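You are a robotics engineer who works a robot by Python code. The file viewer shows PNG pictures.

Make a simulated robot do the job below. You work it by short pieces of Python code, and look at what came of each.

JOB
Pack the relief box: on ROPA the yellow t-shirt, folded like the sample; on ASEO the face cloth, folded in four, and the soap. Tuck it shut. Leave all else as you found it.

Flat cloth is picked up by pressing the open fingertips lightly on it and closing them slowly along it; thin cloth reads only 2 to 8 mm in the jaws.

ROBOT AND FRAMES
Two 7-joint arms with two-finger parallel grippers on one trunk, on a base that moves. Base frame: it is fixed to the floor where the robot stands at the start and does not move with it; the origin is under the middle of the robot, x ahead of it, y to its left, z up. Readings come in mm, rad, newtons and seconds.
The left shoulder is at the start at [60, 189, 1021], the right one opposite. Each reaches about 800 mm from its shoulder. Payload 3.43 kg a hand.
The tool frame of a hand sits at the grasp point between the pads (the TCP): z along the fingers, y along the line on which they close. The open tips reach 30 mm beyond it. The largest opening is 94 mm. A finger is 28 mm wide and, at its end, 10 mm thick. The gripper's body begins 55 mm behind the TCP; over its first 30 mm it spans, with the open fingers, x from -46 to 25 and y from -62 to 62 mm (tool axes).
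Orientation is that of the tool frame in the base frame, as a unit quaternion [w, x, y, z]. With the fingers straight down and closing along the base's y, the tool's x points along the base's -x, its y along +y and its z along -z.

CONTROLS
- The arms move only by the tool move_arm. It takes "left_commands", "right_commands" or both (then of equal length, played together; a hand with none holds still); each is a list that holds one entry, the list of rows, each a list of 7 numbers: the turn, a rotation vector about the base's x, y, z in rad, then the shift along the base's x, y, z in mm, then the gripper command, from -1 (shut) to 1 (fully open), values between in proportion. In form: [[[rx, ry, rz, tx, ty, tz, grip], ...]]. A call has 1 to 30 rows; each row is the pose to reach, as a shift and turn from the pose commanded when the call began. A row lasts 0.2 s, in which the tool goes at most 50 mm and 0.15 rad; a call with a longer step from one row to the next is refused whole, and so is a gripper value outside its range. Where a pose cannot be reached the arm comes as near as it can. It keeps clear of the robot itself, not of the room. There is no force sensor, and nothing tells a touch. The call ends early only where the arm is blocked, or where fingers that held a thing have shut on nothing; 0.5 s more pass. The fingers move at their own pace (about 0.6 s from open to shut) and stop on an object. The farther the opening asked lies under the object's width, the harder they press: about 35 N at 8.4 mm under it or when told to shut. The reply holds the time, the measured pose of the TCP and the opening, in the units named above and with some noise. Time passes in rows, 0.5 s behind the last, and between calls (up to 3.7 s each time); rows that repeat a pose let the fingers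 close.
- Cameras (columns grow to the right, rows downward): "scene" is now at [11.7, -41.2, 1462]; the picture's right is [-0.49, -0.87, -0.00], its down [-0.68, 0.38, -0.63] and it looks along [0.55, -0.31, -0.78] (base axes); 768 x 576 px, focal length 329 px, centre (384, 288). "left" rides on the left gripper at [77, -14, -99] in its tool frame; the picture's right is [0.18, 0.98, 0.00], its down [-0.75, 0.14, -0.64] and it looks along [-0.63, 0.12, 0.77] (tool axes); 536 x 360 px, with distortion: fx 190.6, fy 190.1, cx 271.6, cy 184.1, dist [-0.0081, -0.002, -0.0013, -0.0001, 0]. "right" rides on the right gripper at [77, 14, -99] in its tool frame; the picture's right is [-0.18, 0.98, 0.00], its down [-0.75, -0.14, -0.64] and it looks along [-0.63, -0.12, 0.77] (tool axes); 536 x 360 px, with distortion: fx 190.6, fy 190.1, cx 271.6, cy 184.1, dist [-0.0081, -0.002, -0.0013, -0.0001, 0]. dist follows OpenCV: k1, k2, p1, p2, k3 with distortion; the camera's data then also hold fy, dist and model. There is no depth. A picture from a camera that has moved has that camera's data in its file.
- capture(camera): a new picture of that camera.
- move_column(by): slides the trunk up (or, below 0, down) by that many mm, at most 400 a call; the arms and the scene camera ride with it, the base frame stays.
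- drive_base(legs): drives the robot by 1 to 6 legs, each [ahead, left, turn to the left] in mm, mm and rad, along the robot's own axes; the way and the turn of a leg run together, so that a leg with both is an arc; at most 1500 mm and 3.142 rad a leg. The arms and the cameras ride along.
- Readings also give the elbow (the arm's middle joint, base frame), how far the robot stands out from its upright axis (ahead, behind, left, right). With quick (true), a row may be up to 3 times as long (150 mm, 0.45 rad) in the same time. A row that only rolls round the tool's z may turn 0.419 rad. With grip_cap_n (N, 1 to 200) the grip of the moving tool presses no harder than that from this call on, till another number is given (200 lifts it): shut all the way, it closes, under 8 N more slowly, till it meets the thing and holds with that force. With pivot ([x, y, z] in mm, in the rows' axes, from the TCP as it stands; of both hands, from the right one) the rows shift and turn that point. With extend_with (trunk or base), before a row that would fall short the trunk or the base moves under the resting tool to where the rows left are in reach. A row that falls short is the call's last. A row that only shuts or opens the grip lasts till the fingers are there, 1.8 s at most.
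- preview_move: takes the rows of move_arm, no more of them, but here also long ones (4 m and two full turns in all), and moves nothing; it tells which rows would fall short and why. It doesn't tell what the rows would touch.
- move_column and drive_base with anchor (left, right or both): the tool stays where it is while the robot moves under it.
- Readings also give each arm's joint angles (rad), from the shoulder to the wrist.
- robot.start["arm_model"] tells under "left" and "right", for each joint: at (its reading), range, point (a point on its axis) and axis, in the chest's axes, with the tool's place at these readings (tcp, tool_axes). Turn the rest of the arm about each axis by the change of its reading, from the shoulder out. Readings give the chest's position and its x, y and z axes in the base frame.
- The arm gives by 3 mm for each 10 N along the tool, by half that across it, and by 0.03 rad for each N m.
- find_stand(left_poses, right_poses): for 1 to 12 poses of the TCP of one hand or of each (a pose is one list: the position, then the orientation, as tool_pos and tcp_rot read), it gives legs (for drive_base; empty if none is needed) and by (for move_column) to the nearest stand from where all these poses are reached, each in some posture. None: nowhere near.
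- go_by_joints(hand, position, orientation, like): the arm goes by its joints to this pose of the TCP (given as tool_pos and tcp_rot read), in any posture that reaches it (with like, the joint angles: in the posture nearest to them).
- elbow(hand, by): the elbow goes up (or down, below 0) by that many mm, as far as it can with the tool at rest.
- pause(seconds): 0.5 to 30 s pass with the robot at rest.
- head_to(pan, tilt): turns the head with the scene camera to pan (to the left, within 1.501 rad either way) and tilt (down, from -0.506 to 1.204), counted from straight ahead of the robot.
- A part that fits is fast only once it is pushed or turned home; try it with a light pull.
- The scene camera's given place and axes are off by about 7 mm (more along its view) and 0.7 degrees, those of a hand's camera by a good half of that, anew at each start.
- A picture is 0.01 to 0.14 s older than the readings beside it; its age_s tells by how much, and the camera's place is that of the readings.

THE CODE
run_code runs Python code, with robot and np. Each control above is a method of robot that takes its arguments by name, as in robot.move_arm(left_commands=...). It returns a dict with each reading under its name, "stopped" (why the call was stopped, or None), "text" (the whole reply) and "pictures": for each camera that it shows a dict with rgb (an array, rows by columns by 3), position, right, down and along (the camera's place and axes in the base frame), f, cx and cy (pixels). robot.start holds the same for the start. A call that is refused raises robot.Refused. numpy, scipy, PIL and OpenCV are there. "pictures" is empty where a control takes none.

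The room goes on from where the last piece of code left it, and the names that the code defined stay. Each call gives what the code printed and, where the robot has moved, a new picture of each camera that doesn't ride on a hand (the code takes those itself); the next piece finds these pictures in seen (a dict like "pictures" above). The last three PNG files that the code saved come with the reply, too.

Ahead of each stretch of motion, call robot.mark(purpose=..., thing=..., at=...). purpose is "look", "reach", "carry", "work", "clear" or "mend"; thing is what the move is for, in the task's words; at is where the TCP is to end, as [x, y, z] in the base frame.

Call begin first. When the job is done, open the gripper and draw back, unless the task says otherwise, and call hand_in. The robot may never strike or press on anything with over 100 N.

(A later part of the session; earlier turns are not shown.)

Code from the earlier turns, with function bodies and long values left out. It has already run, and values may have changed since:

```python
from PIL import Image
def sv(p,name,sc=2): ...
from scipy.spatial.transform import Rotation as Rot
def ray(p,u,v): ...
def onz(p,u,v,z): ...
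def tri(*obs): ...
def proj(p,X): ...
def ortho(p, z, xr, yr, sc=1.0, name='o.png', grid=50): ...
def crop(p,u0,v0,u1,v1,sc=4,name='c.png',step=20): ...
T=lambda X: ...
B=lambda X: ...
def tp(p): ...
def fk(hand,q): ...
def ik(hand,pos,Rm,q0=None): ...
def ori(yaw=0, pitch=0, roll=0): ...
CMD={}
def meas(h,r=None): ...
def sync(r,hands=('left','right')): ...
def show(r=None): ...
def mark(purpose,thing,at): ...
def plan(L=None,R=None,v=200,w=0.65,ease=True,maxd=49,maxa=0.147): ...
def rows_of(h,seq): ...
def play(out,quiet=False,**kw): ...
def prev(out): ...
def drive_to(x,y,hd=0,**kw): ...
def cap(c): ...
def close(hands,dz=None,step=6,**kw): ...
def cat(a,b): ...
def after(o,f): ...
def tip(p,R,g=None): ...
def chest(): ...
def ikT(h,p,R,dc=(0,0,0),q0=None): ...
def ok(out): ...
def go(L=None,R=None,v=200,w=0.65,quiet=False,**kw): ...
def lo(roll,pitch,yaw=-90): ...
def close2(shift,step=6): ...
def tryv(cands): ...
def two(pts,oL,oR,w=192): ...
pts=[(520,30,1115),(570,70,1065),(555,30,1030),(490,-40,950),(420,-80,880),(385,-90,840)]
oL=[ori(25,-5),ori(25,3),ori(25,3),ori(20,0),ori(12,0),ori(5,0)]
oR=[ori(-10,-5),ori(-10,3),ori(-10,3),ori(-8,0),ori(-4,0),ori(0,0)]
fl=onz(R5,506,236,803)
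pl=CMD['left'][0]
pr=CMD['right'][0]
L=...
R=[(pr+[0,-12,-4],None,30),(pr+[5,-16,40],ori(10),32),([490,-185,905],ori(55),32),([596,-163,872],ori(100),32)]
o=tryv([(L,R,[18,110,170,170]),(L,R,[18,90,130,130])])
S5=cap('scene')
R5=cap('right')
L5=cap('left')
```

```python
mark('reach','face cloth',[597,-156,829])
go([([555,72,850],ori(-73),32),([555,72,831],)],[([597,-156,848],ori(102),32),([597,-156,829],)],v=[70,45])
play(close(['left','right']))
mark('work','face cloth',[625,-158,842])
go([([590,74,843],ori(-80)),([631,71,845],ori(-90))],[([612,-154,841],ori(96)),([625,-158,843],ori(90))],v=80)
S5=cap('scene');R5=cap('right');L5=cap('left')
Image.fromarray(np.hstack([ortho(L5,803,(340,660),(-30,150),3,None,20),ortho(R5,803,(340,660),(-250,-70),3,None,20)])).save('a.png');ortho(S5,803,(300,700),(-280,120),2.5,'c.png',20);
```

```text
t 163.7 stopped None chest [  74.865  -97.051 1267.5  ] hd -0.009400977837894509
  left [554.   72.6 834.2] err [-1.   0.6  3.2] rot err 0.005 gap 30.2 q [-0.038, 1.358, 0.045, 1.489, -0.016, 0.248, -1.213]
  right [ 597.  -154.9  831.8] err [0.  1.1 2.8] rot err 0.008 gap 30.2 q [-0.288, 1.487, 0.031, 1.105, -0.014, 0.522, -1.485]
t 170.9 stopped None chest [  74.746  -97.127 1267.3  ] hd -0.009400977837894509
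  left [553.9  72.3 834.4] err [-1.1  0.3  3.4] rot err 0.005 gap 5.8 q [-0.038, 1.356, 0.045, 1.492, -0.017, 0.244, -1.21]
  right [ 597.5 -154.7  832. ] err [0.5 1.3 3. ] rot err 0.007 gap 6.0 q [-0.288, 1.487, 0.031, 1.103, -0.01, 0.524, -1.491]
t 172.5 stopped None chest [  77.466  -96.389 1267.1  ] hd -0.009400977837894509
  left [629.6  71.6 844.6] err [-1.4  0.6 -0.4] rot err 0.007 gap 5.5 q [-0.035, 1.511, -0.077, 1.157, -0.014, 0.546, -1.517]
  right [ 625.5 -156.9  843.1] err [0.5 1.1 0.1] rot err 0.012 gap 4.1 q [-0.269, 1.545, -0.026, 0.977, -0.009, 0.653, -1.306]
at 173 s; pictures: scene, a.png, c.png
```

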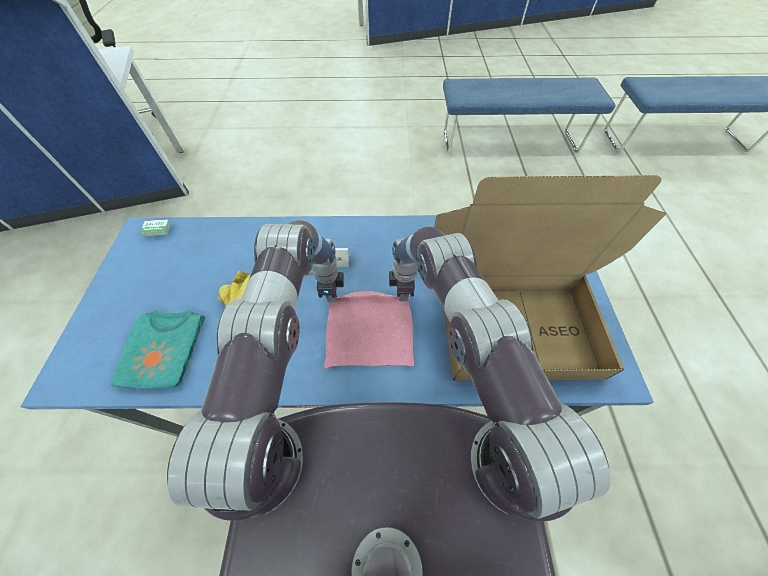

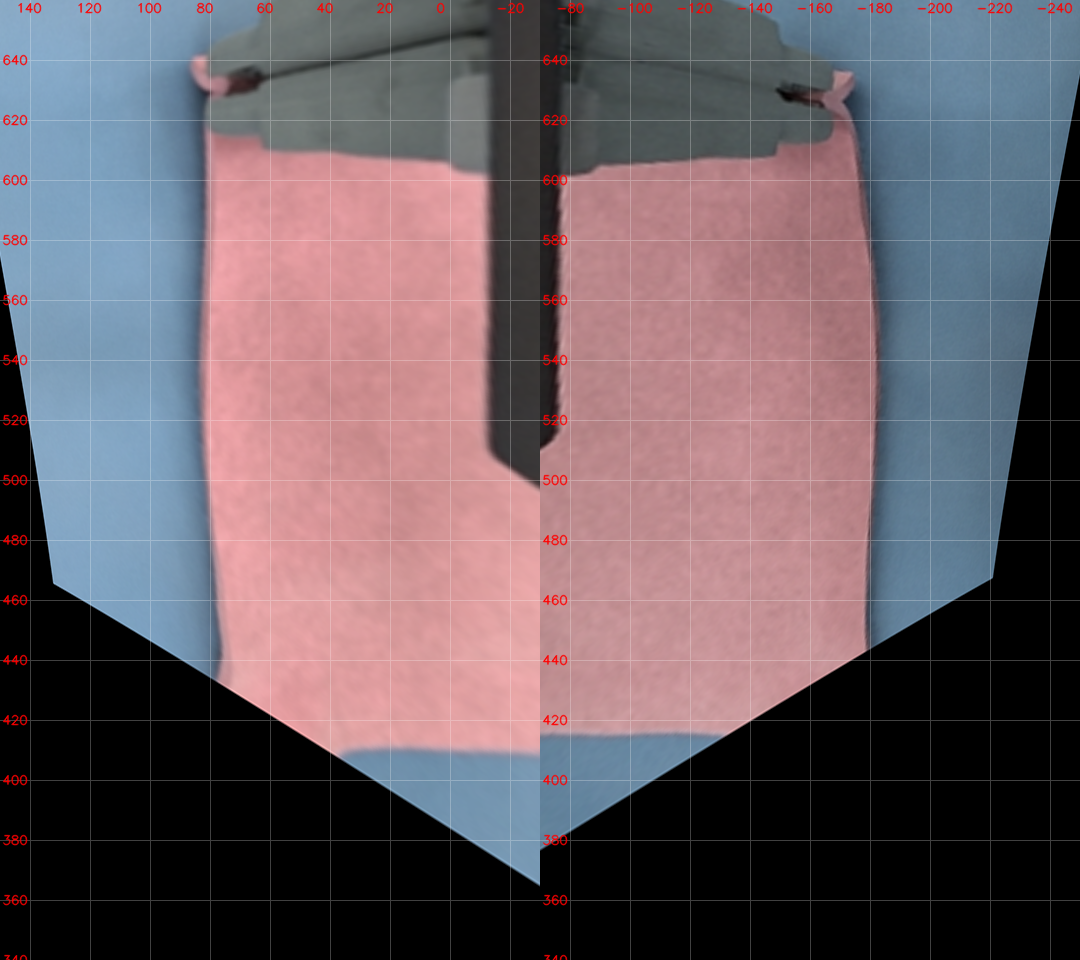

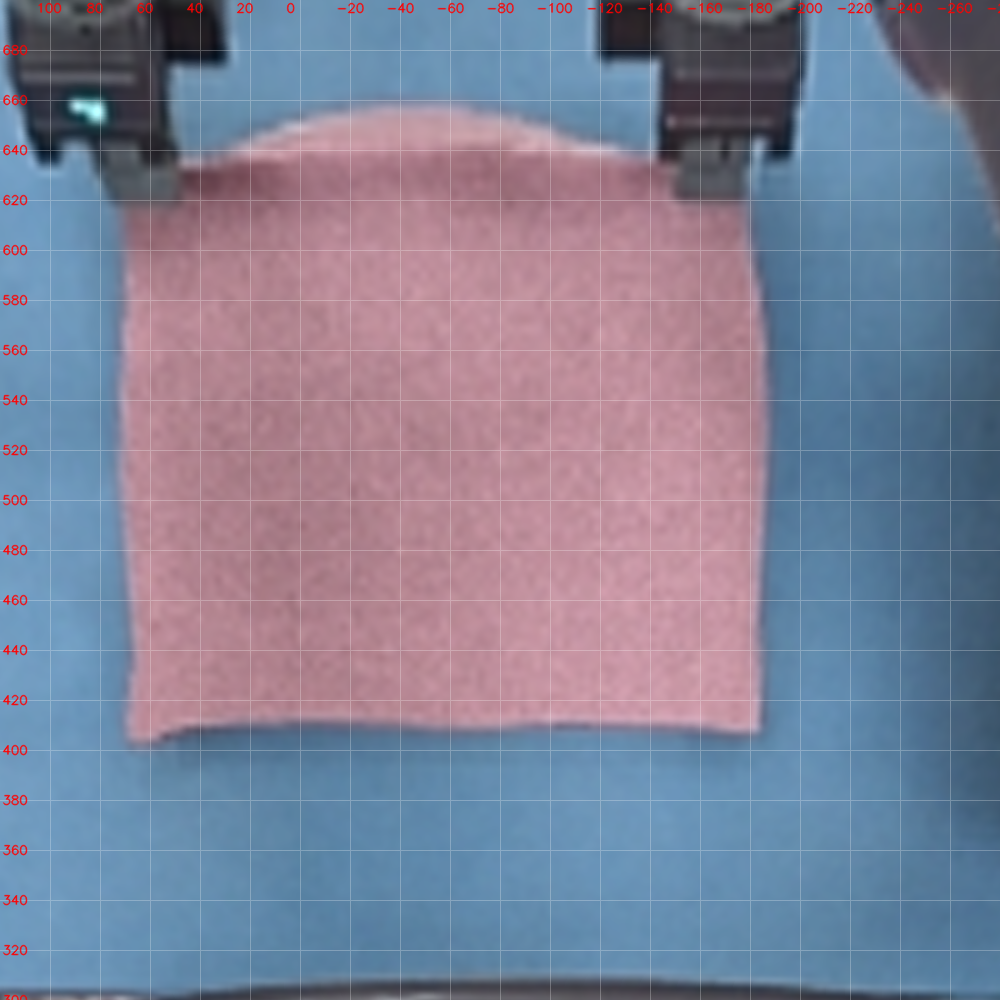

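```python
N=411
arc=[(205,40,2),(180,72,6),(145,92,12),(105,86,20),(70,56,26),(54,28,30)]
L=[tip([N+x,71,802+h],ori(-90,p)) for x,h,p in arc]
R=[tip([N+x+1,-160,800+h],ori(90,p)) for x,h,p in arc]
o=tryv([(L,R,110),(L,R,90),(L,R,130)])
mark('work','face cloth',R[-1][0]);play(o)
S5=cap('scene');R5=cap('right');L5=cap('left')
Image.fromarray(np.hstack([ortho(L5,804,(360,600),(-30,150),3,None,20),ortho(R5,804,(360,600),(-250,-70),3,None,20)])).save('a.png');sv(R5,'b.png')
```

```text
0 preview (12 rows): left hand would fall short: row 8, 10, 11, 12 (row 8: joint 3 at its end (1 is at the shoulder); short by 7.0 mm and 0.017 rad; another posture of the arm reaches the last pose; with extend_with the robot looks for a place from which the row
1 preview (14 rows): left hand would fall short: row 10, 11, 12, 13, 14 (row 10: joint 3 at its end (1 is at the shoulder); short by 17.0 mm and 0.035 rad; another posture of the arm reaches the last pose; with extend_with the robot looks for a place from which 
2 preview (10 rows): left hand would fall short: row 7, 8, 9, 10 (row 7: joint 3 at its end (1 is at the shoulder); short by 16.0 mm and 0.052 rad; another posture of the arm reaches the last pose; with extend_with the robot looks for a place from which the rows
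Traceback (most recent call last):
  File "code73", line 6, in <module>
    mark('work','face cloth',R[-1][0]);play(o)
                                       ~~~~^^^
  File "code7", line 48, in play
    N=len(next(iter(out.values())));nc=int(np.ceil(N/30));ch=int(np.ceil(N/nc))
                    ^^^^^^^^^^
AttributeError: 'NoneType' object has no attribute 'values'
at 173 s; pictures: scene
```

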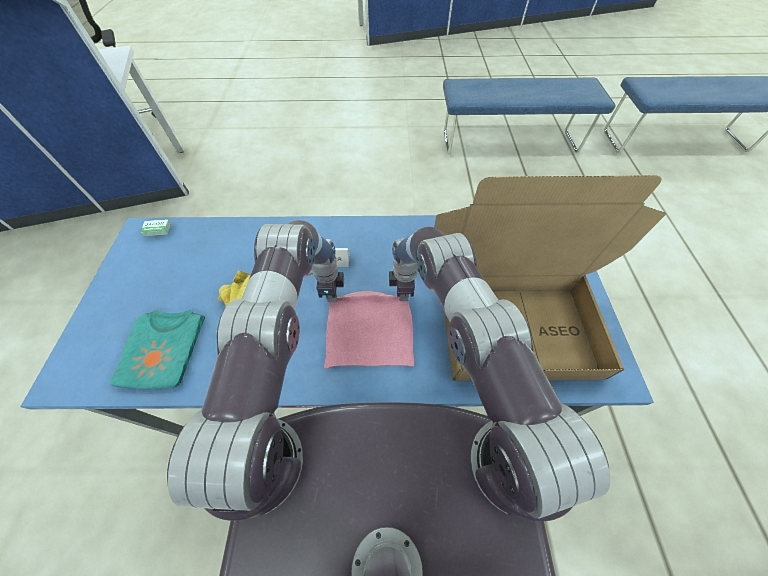

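```python
def shoulder(h):
    c,Rc=chest();return c+Rc@np.array([59.5,189.7 if h=='left' else -188.0,0])
def orp(h,p,yaw,pitch):
    d=np.array(p[:2],float)-shoulder(h)[:2];az=np.arctan2(d[1],d[0])
    ax=np.array([np.sin(az),-np.cos(az),0])
    return Rot.from_rotvec(ax*np.radians(pitch)).as_matrix()@ori(yaw)
def tipp(h,p,yaw,pitch,g=None): return tip(p,orp(h,p,yaw,pitch),g)
L=[tipp('left',[N+x,71,802+h],-90,p) for x,h,p in arc]
R=[tipp('right',[N+x+1,-160,800+h],90,p) for x,h,p in arc]
o=tryv([(L,R,110),(L,R,90),(L,R,130)])
mark('work','face cloth',R[-1][0]);play(o)
S5=cap('scene');R5=cap('right');L5=cap('left')
Image.fromarray(np.hstack([ortho(L5,804,(360,600),(-30,150),3,None,20),ortho(R5,804,(360,600),(-250,-70),3,None,20)])).save('a.png');sv(R5,'b.png')
```

```text
0 ok
t 175.5 stopped None chest [  76.187  -96.622 1263.8  ] hd -0.009400977837894509
  left [448.7  72.4 856.3] err [-1.4  0.4  0.3] rot err 0.006 gap 5.3 q [-0.054, 1.073, 0.578, 1.941, 0.003, -0.981, -1.508]
  right [ 452.1 -164.3  854.6] err [0.1 1.  0.6] rot err 0.008 gap 3.8 q [-0.375, 1.105, 0.475, 1.915, 0.002, -0.869, -1.203]
at 176 s; pictures: scene, a.png, b.png
```

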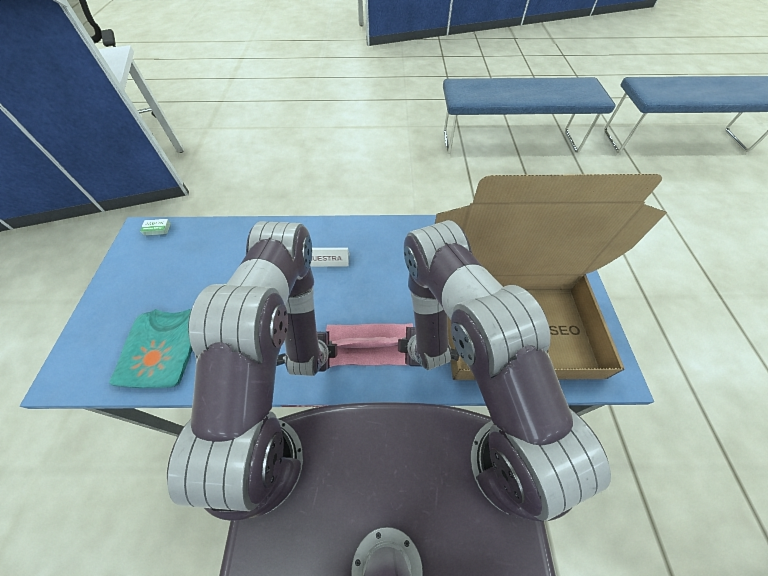

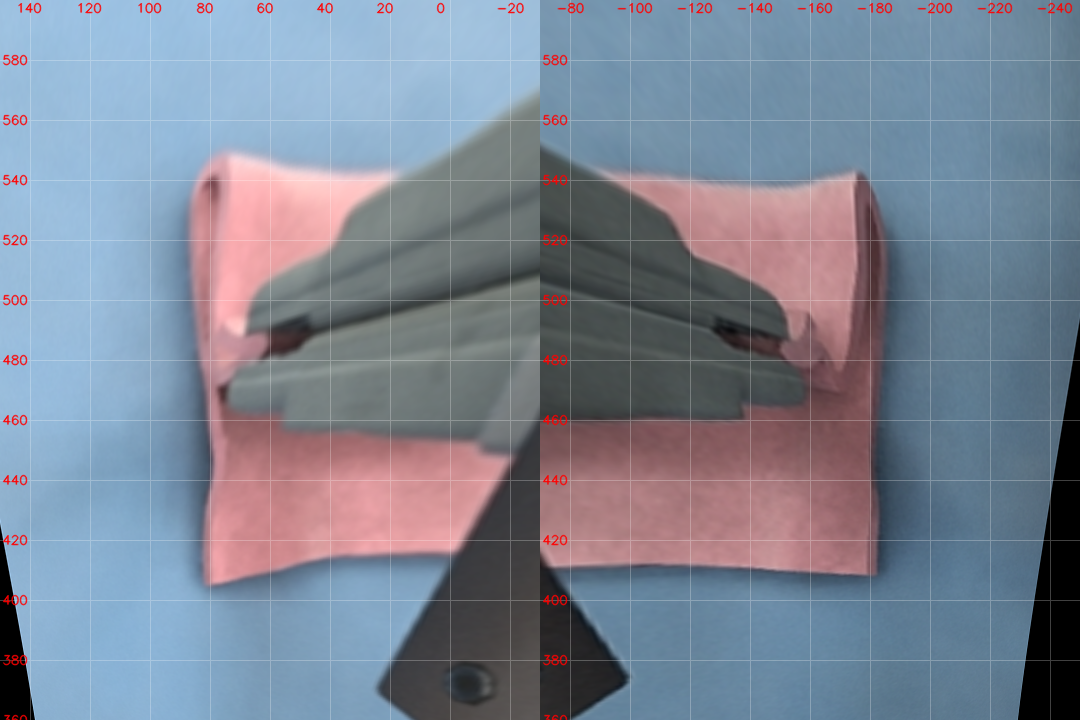

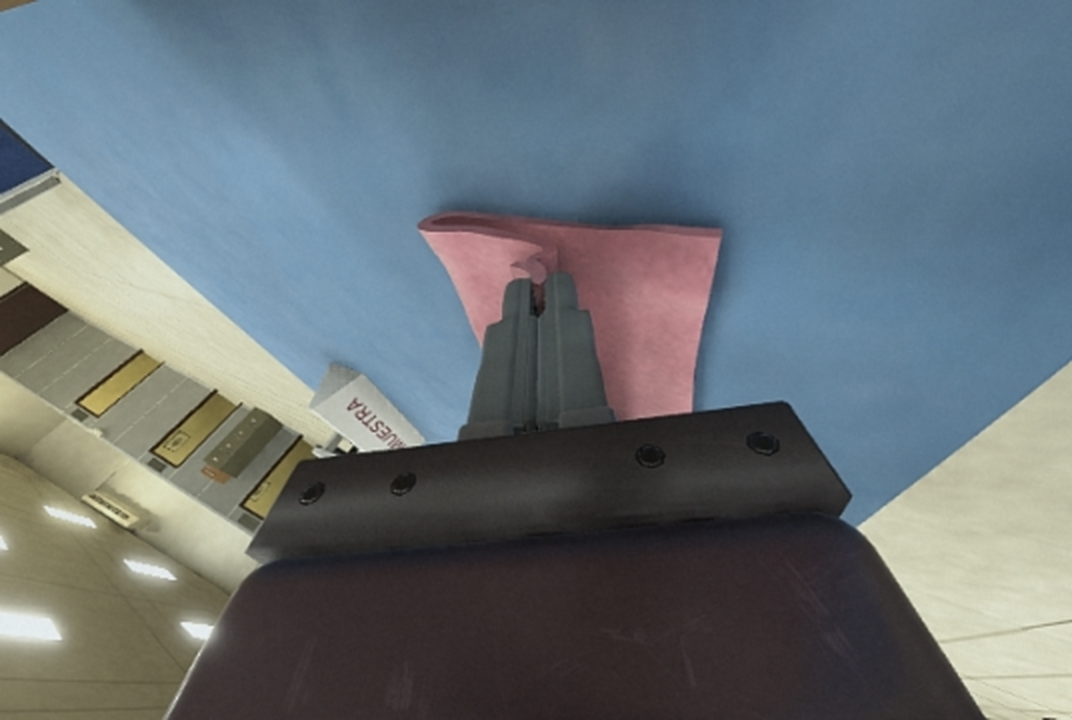

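```python
sw=[(458,18,28,0),(456,17,27,16),(430,17,15,16),(405,22,6,18),(405,65,2,24)]
L=[tipp('left',[x,72,801+h],-90,p,g) for x,h,p,g in sw]
R=[tipp('right',[x+1,-162,799+h],90,p,g) for x,h,p,g in sw]
o1=plan(L[:1],R[:1],v=50)
o1=after(o1,lambda:{'left':[L[1]],'right':[R[1]]})
o=after(o1,lambda:plan(L[2:],R[2:],v=[50,60,100]))
mark('clear','face cloth',R[-1][0]);play(ok(o))
S5=cap('scene');R5=cap('right');L5=cap('left')
Image.fromarray(np.hstack([ortho(L5,806,(360,600),(-30,150),3,None,20),ortho(R5,806,(360,600),(-250,-70),3,None,20)])).save('a.png');ortho(S5,806,(340,600),(-280,120),2.5,'c.png',20);
```

```text
t 178.4 stopped None chest [  76.034  -96.384 1263.8  ] hd -0.009400977837894509
  left [402.3  73.1 896.2] err [-1.7  1.   0.2] rot err 0.007 gap 24.2 q [-0.063, 0.887, 0.417, 2.07, 0.01, -0.274, -1.506]
  right [ 405.8 -161.4  894.8] err [0.8 1.  0.8] rot err 0.009 gap 22.3 q [-0.44, 0.937, 0.325, 1.995, 0.016, -0.145, -1.148]
at 178 s; pictures: scene, a.png, c.png
```

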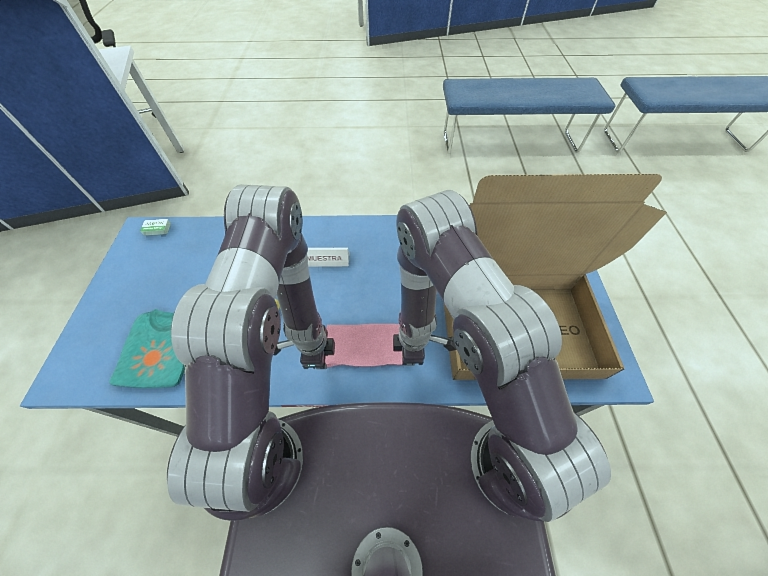

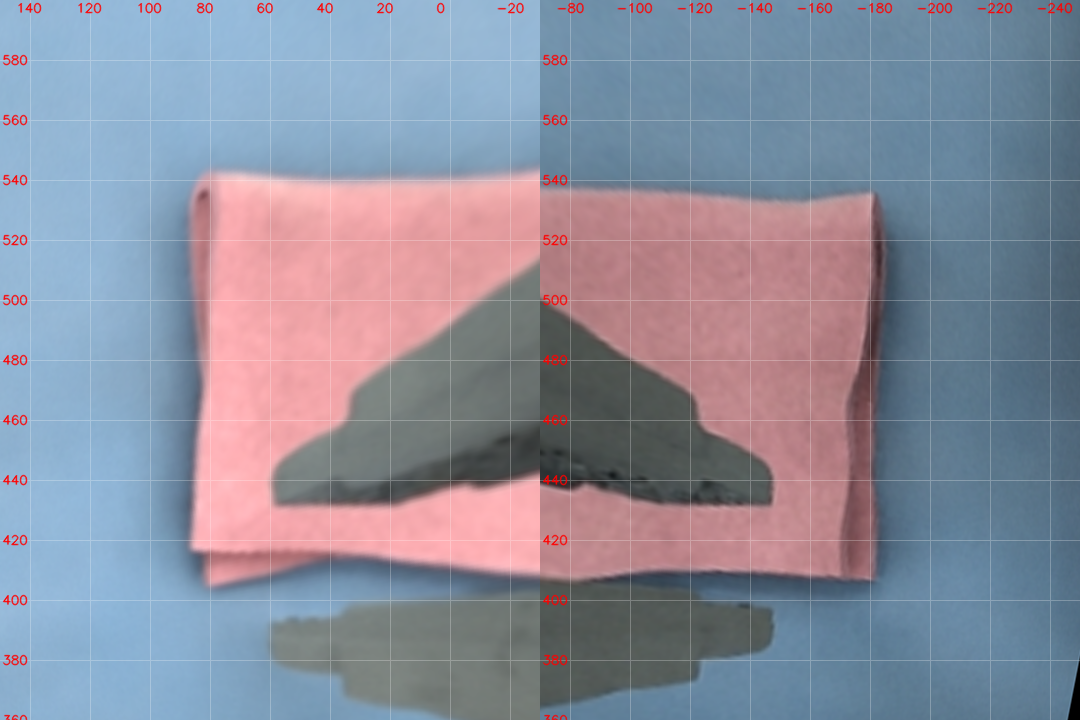

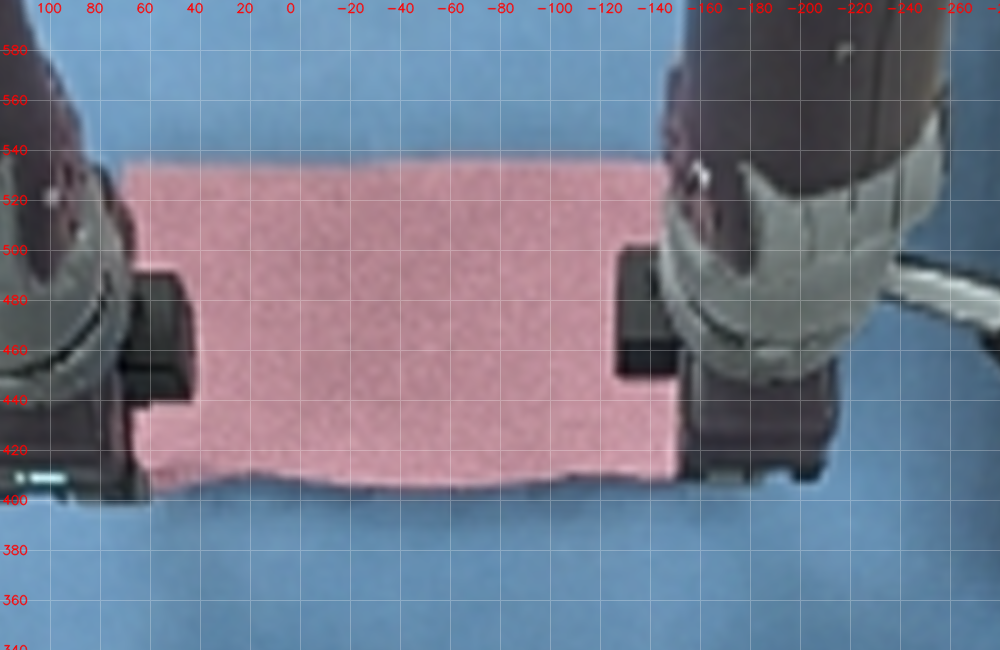

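```python
L=[([440,170,960],ori(-55),40),([500,325,1010],ori(0),70)]
R=[([440,-70,915],ori(50),36),([470,47,870],ori(0),40)]
mark('reach','face cloth',R[-1][0])
o=tryv([(L,R,200),(L,R,160)]);play(o)
R5=cap('right');L5=cap('left');ortho(R5,806,(380,580),(-60,140),4,'a.png',20);crop(L5,180,40,380,230,5,'b.png');
```

```text
0 ok
t 182.3 stopped None chest [  76.179  -94.778 1271.1  ] hd -0.009400977837894509
  left [ 499.1  326.3 1009.6] err [-0.9  1.3 -0.4] rot err 0.009 gap 68.4 q [0.578, 0.859, 0.101, 1.682, -0.021, 0.497, -0.548]
  right [470.1  48.2 870.2] err [0.1 1.2 0.2] rot err 0.007 gap 40.3 q [-0.789, 1.417, -0.096, 1.344, 0.009, 0.478, 0.775]
at 182 s; pictures: scene, a.png, b.png
```

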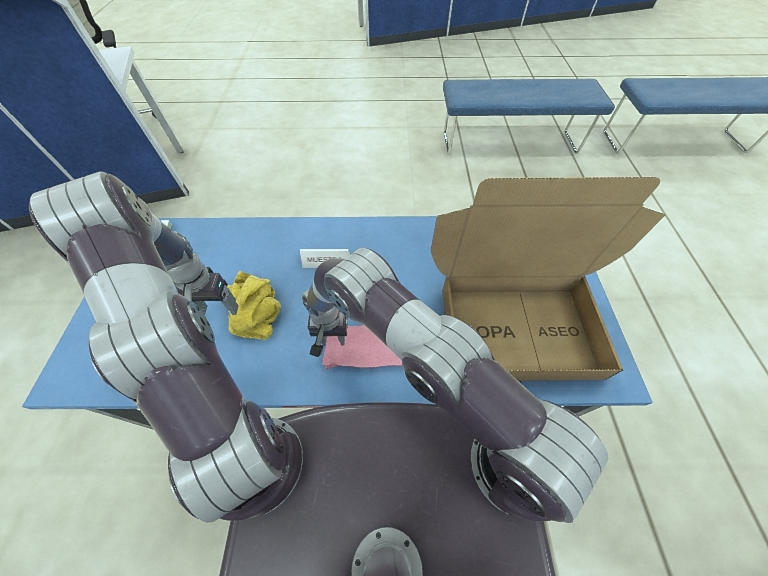

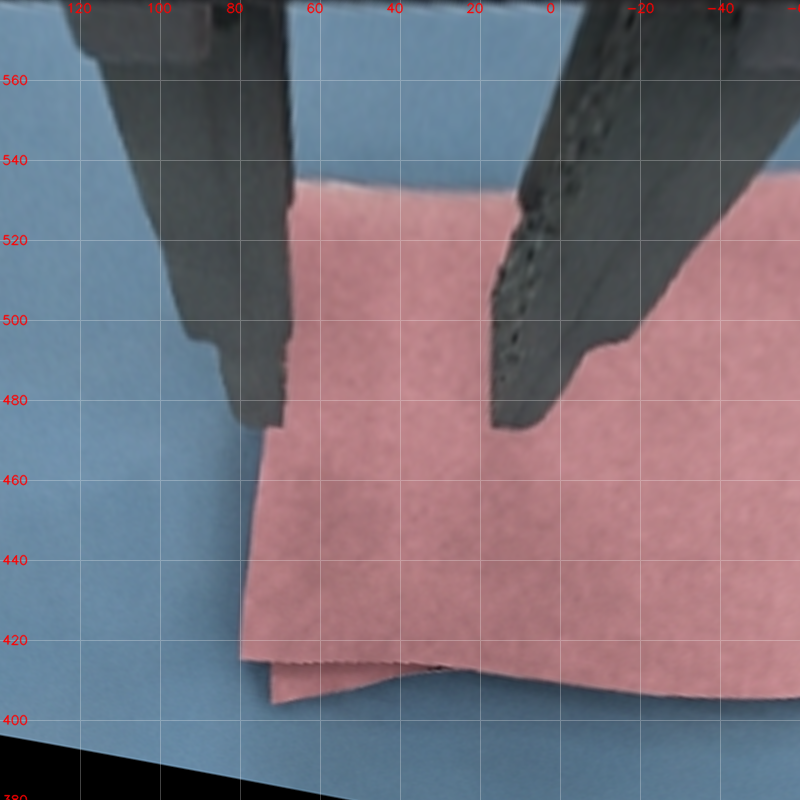

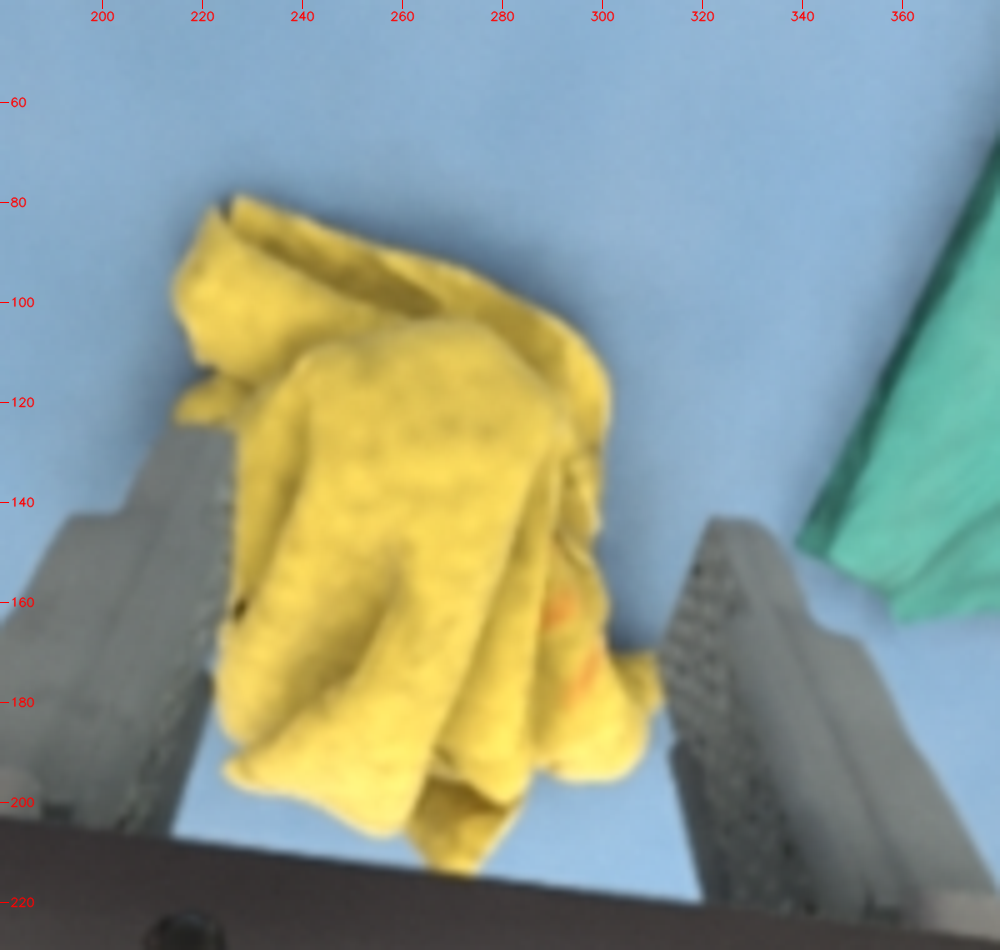

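```python
mark('reach','face cloth',[466,44,831])
go(R=[([466,44,850],None,43),([466,44,831],)],v=[70,45])
play(close(['right']))
mark('carry','face cloth',[466,-120,1145])
R=[([466,30,870],),([466,-50,980],),([466,-100,1080],),([466,-130,1145],)]
o=tryv([(None,R,[90,160,160,160]),(None,R,[80,130,130,130])]);play(o)
R5=cap('right');S5=cap('scene');sv(R5,'b.png');crop(S5,320,230,470,380,6,'c.png',10);
```

```text
t 183.4 stopped None chest [  75.172  -95.173 1271.3  ] hd -0.009400977837894509
  left [ 498.5  326.  1009.9] err [-1.5  1.  -0.1] rot err 0.008 gap 68.4 q [0.578, 0.86, 0.101, 1.682, -0.021, 0.496, -0.55]
  right [466.4  45.7 834.3] err [0.4 1.7 3.3] rot err 0.008 gap 43.2 q [-0.787, 1.511, -0.082, 1.264, 0.021, 0.447, 0.761]
t 186.7 stopped None chest [  75.04   -94.837 1271.1  ] hd -0.009400977837894509
  left [ 498.6  326.4 1009.7] err [-1.4  1.4 -0.3] rot err 0.008 gap 68.4 q [0.578, 0.86, 0.101, 1.681, -0.021, 0.497, -0.55]
  right [467.   46.8 835. ] err [1.  2.8 4. ] rot err 0.004 gap 9.8 q [-0.789, 1.511, -0.082, 1.26, 0.009, 0.449, 0.771]
0 ok
t 189.9 stopped None chest [  76.311  -95.114 1271.   ] hd -0.009400977837894509
  left [ 499.1  326.6 1009.2] err [-0.9  1.6 -0.8] rot err 0.008 gap 68.4 q [0.579, 0.862, 0.101, 1.679, -0.019, 0.497, -0.552]
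  right [ 466.4 -127.3 1145.2] err [0.4 2.7 0.2] rot err 0.010 gap 9.4 q [-0.447, 0.496, -0.072, 2.047, 0.014, 0.672, 0.426]
at 190 s; pictures: scene, b.png, c.png
```

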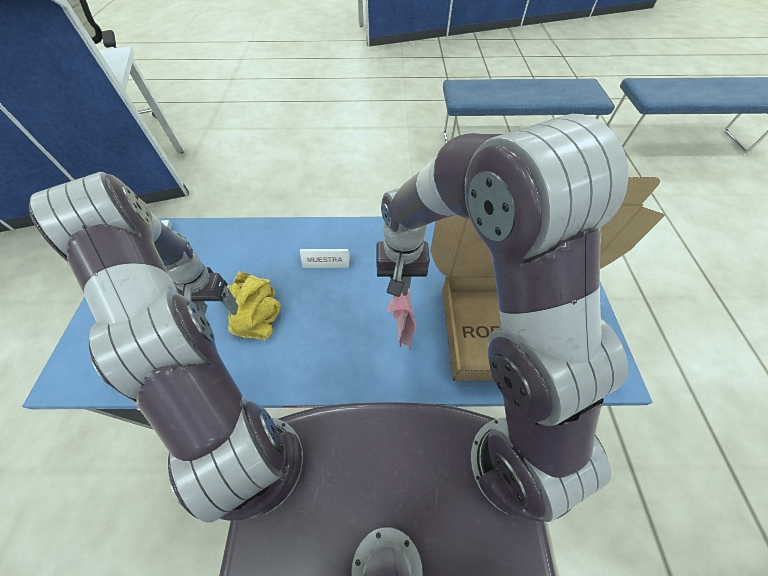

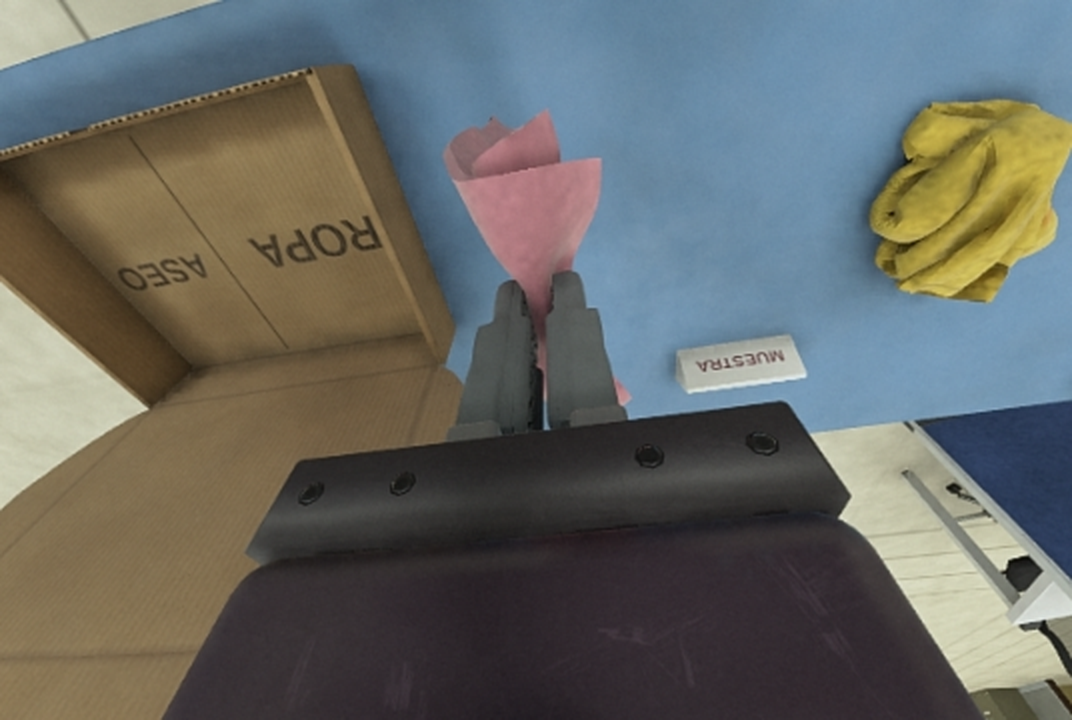

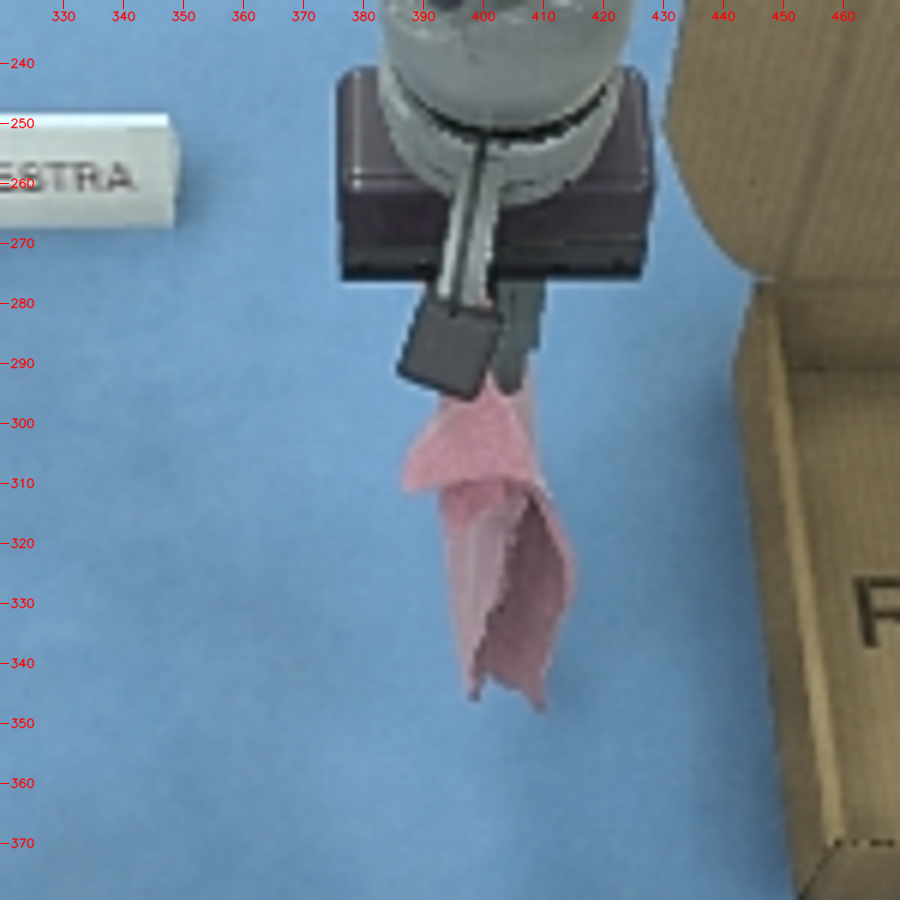

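```python
CMD['right'][0]=CMD['right'][0]+[0.4,1.8,0.2];CMD['left'][0]=CMD['left'][0]+[-0.9,1.2,-0.4]
R=[([467,-300,1147],),([468,-385,1110],),([468,-415,1040],),([468,-490,975],),([468,-580,945],),([468,-662,935],)]
mark('carry','face cloth',R[-1][0])
o=tryv([(None,R,[170,150,120,110,110,90]),(None,R,[140,130,110,100,100,80])]);play(o)
R5=cap('right');S5=cap('scene');sv(R5,'b.png');ortho(R5,806,(380,680),(-740,-440),3,'a.png',20);crop(S5,490,270,640,390,6,'c.png',10);
```

```text
0 ok
t 196.2 stopped None chest [  76.267  -97.663 1270.9  ] hd -0.009400977837894509
  left [ 499.   325.1 1010. ] err [-0.1 -1.1  0.4] rot err 0.010 gap 68.4 q [0.579, 0.862, 0.101, 1.681, -0.019, 0.497, -0.553]
  right [ 467.6 -663.   935.3] err [-0.4 -1.   0.3] rot err 0.008 gap 9.4 q [0.836, 1.264, -0.01, 1.241, 0.0, 0.654, -0.841]
at 196 s; pictures: scene, b.png, a.png, c.png
```

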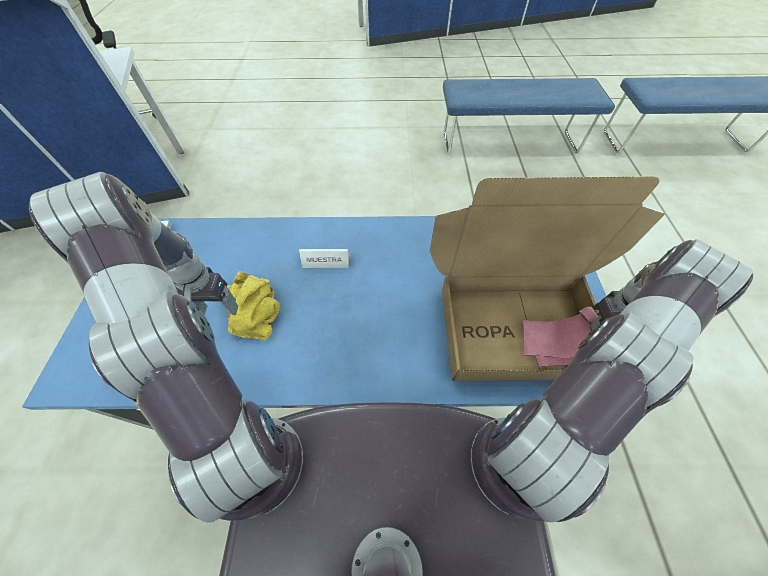

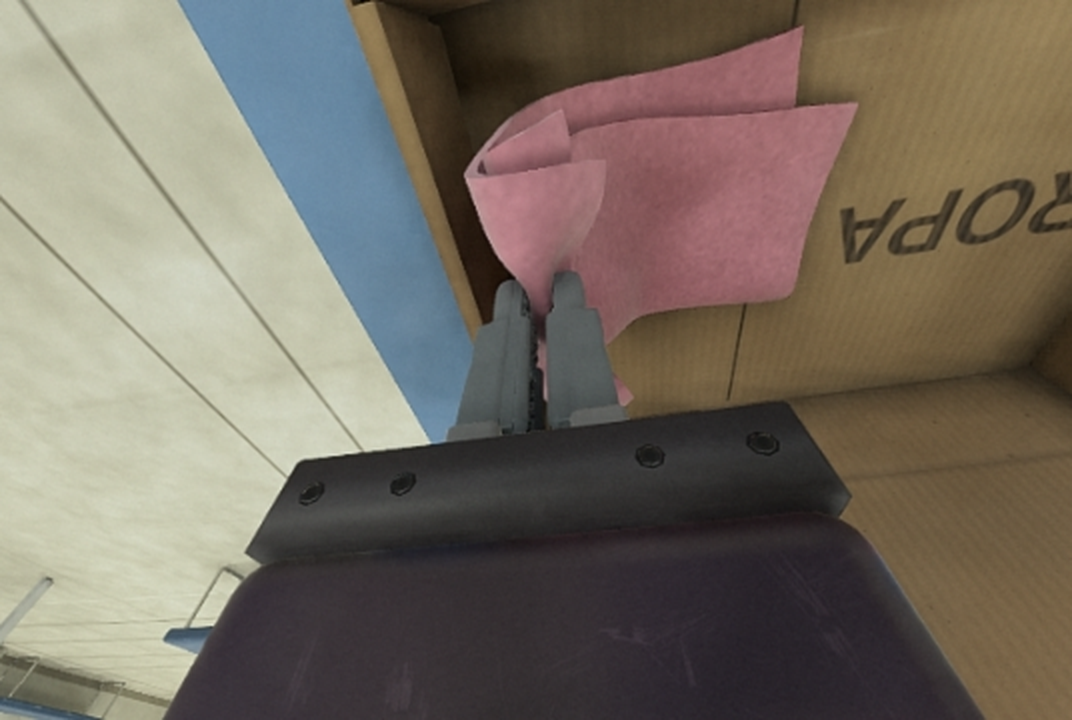

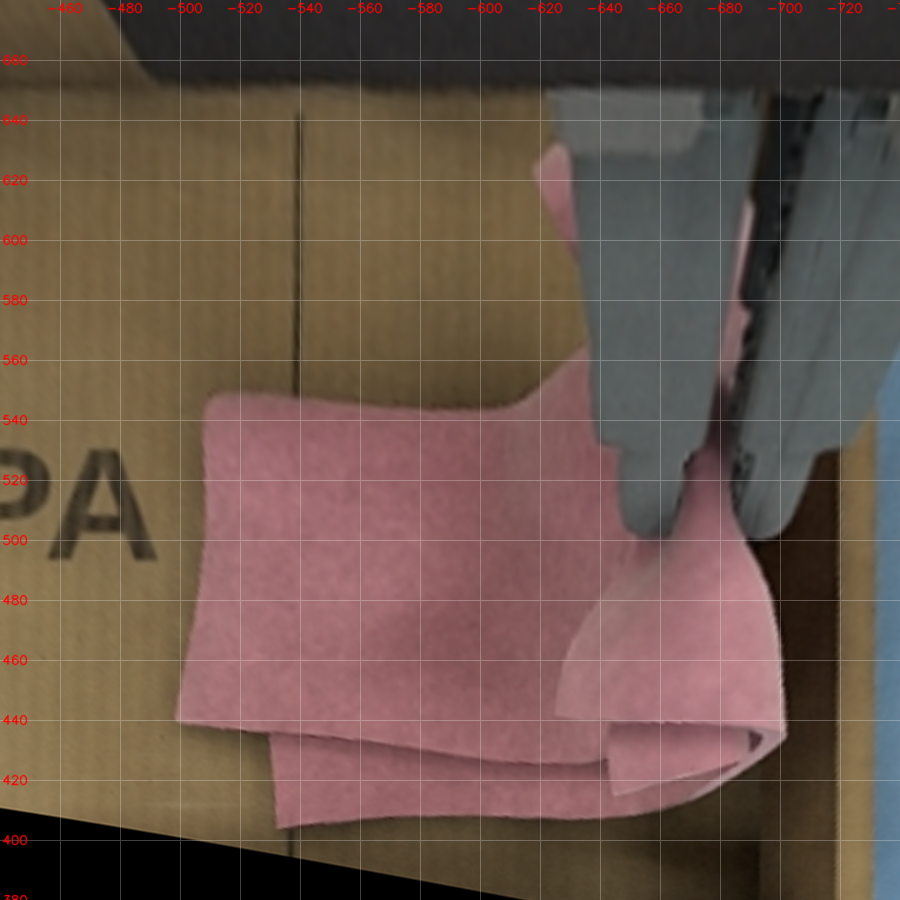

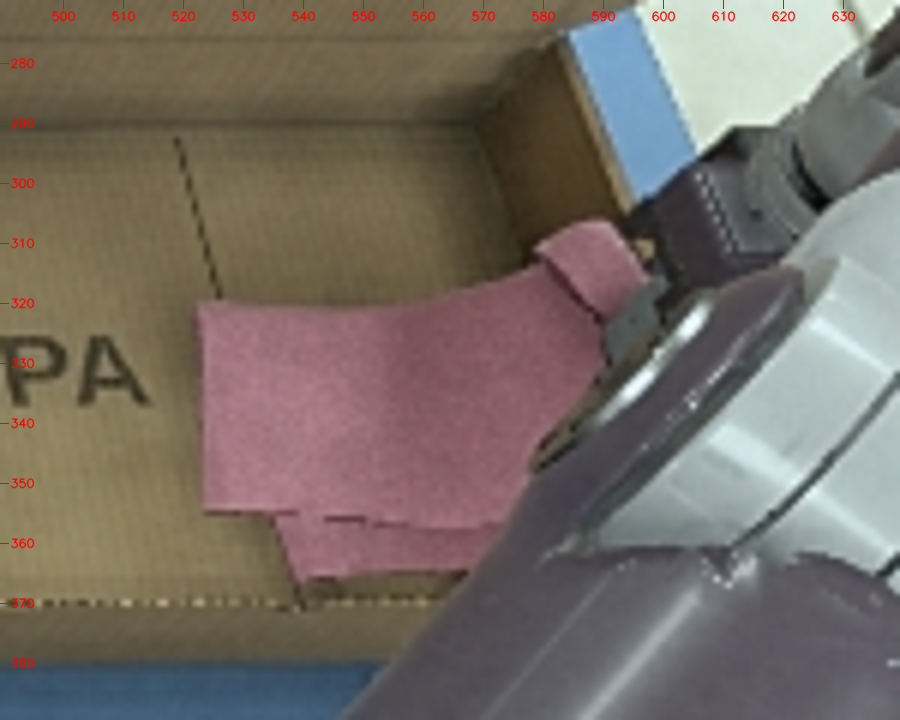

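```python
mark('mend','face cloth',[468,-662,935])
r=drive_to(75,-370,anchor='right');print(r['text'][:400])
S5=cap('scene');R5=cap('right');ortho(R5,806,(380,680),(-740,-440),3,'a.png',20);ortho(S5,806,(380,680),(-740,-440),3,'b.png',20);
```

```text
t 202.3 stopped None chest [  79.782 -369.638 1270.9  ] hd -0.0014009778378945015
  left [ 499.6   55.4 1009.8] err [0. 0. 0.] rot err 0.000 gap 68.4 q [0.579, 0.86, 0.101, 1.681, -0.019, 0.497, -0.553]
  right [ 467.1 -662.6  936.1] err [0. 0. 0.] rot err 0.000 gap 9.4 q [0.305, 0.866, 0.291, 1.869, 0.04, 0.124, -0.344]
time: 202.3
left_tool_pos: [476.4, 160.4, 1009.8]
left_tcp_rot: [-0.003, -0.11, 0.994, 0.003]
left_finger_gap: 68.4
left_joint angles: [0.579, 0.86, 0.101, 1.681, -0.019, 0.497, -0.553]
left_elbow: [364.0, 44.1, 1437.3]
right_tool_pos: [597.4, -548.0, 936.1]
right_tcp_rot: [-0.004, -0.105, 0.994, 0.003]
right_finger_gap: 9.4
right_joint angles: [0.305, 0.866, 0.291, 1.869, 0.04, 0.124, -0.344]
rig
at 202 s; pictures: scene, a.png, b.png
```

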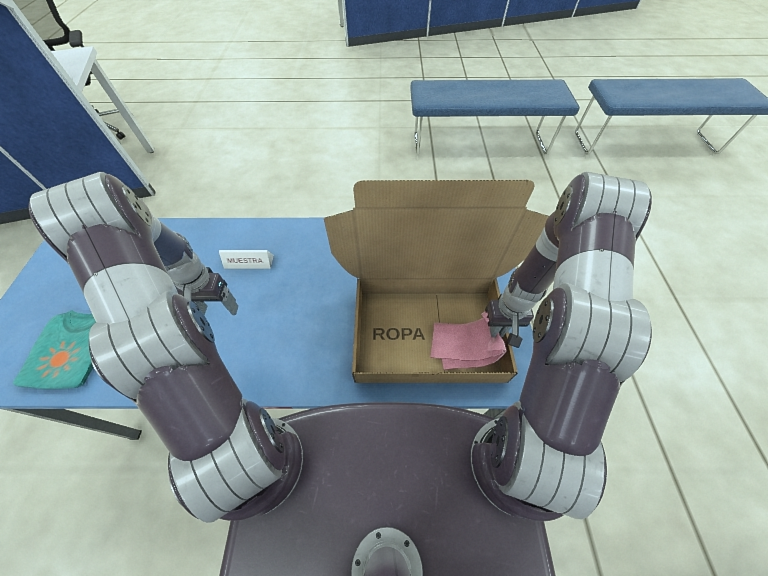

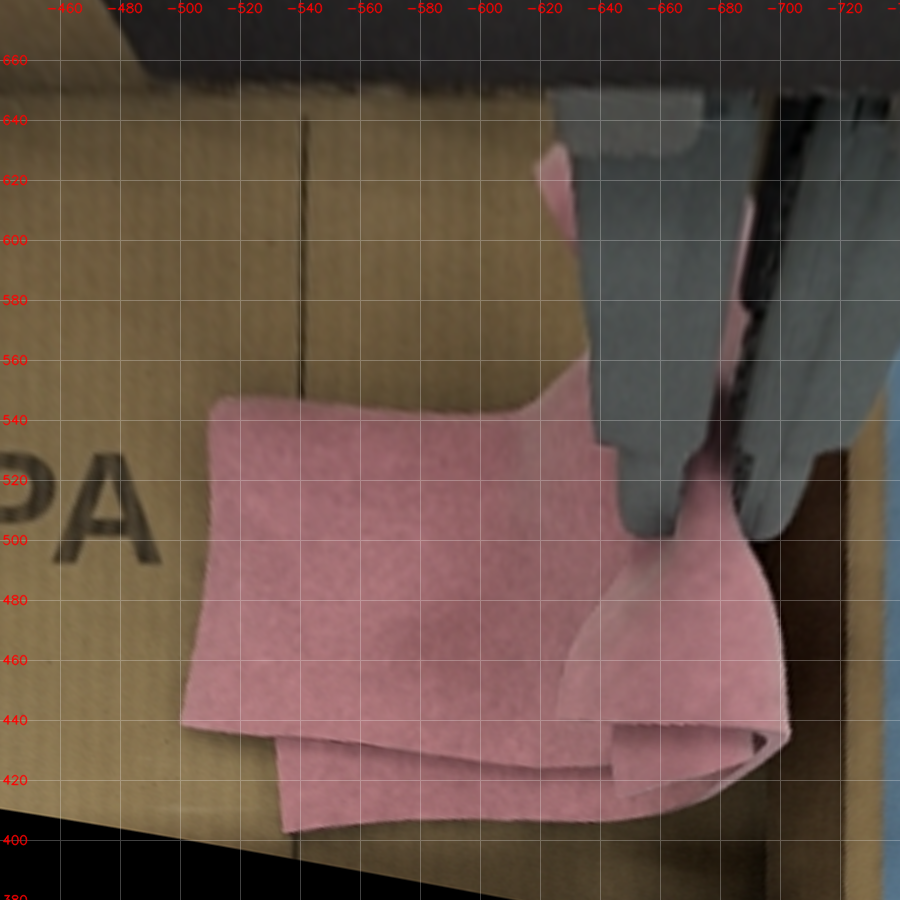

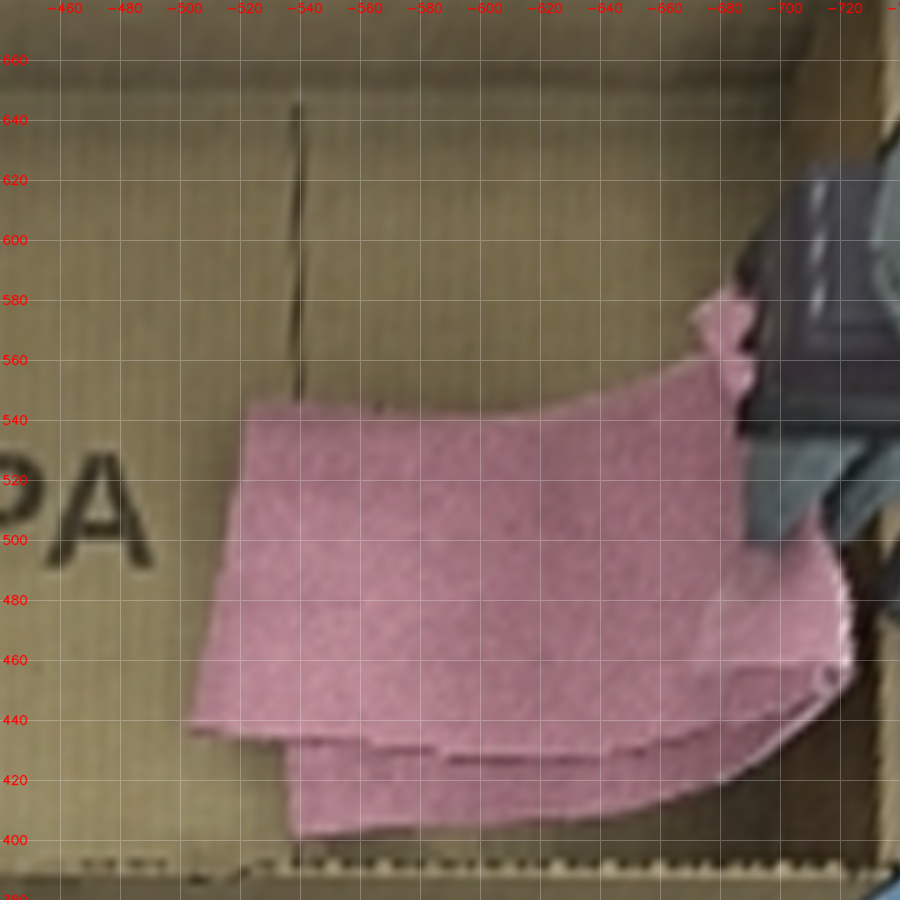

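```python
L=[([470,-220,975],ori(-40),40),([455,-420,945],ori(-78),28),([456,-530,872],ori(-90),26)]
pr=CMD['right'][0]
R=[tip([467,-670,907],ori(0,0,4)),tip([467,-682,908],ori(0,0,10)),tip([467,-686,909],ori(0,0,14))]
mark('mend','face cloth',L[-1][0])
o=tryv([(L,R,[230,200,130]),(L,R,[180,160,110])]);play(o)
L5=cap('left');R5=cap('right');ortho(L5,806,(380,580),(-660,-460),4,'a.png',20);ortho(R5,806,(380,680),(-740,-440),3,'b.png',20);
```

```text
0 ok
t 206.7 stopped None chest [  79.708 -372.794 1271.1  ] hd -0.0014009778378945015
  left [ 455.7 -530.1  872.7] err [-0.3 -0.1  0.7] rot err 0.006 gap 25.2 q [-0.827, 1.288, 0.141, 1.239, 0.009, 0.469, -0.745]
  right [ 467.3 -695.1  937.6] err [ 0.3 -1.9 -0.5] rot err 0.003 gap 9.1 q [0.508, 0.848, 0.401, 1.663, 0.562, 0.408, -1.047]
at 207 s; pictures: scene, a.png, b.png
```

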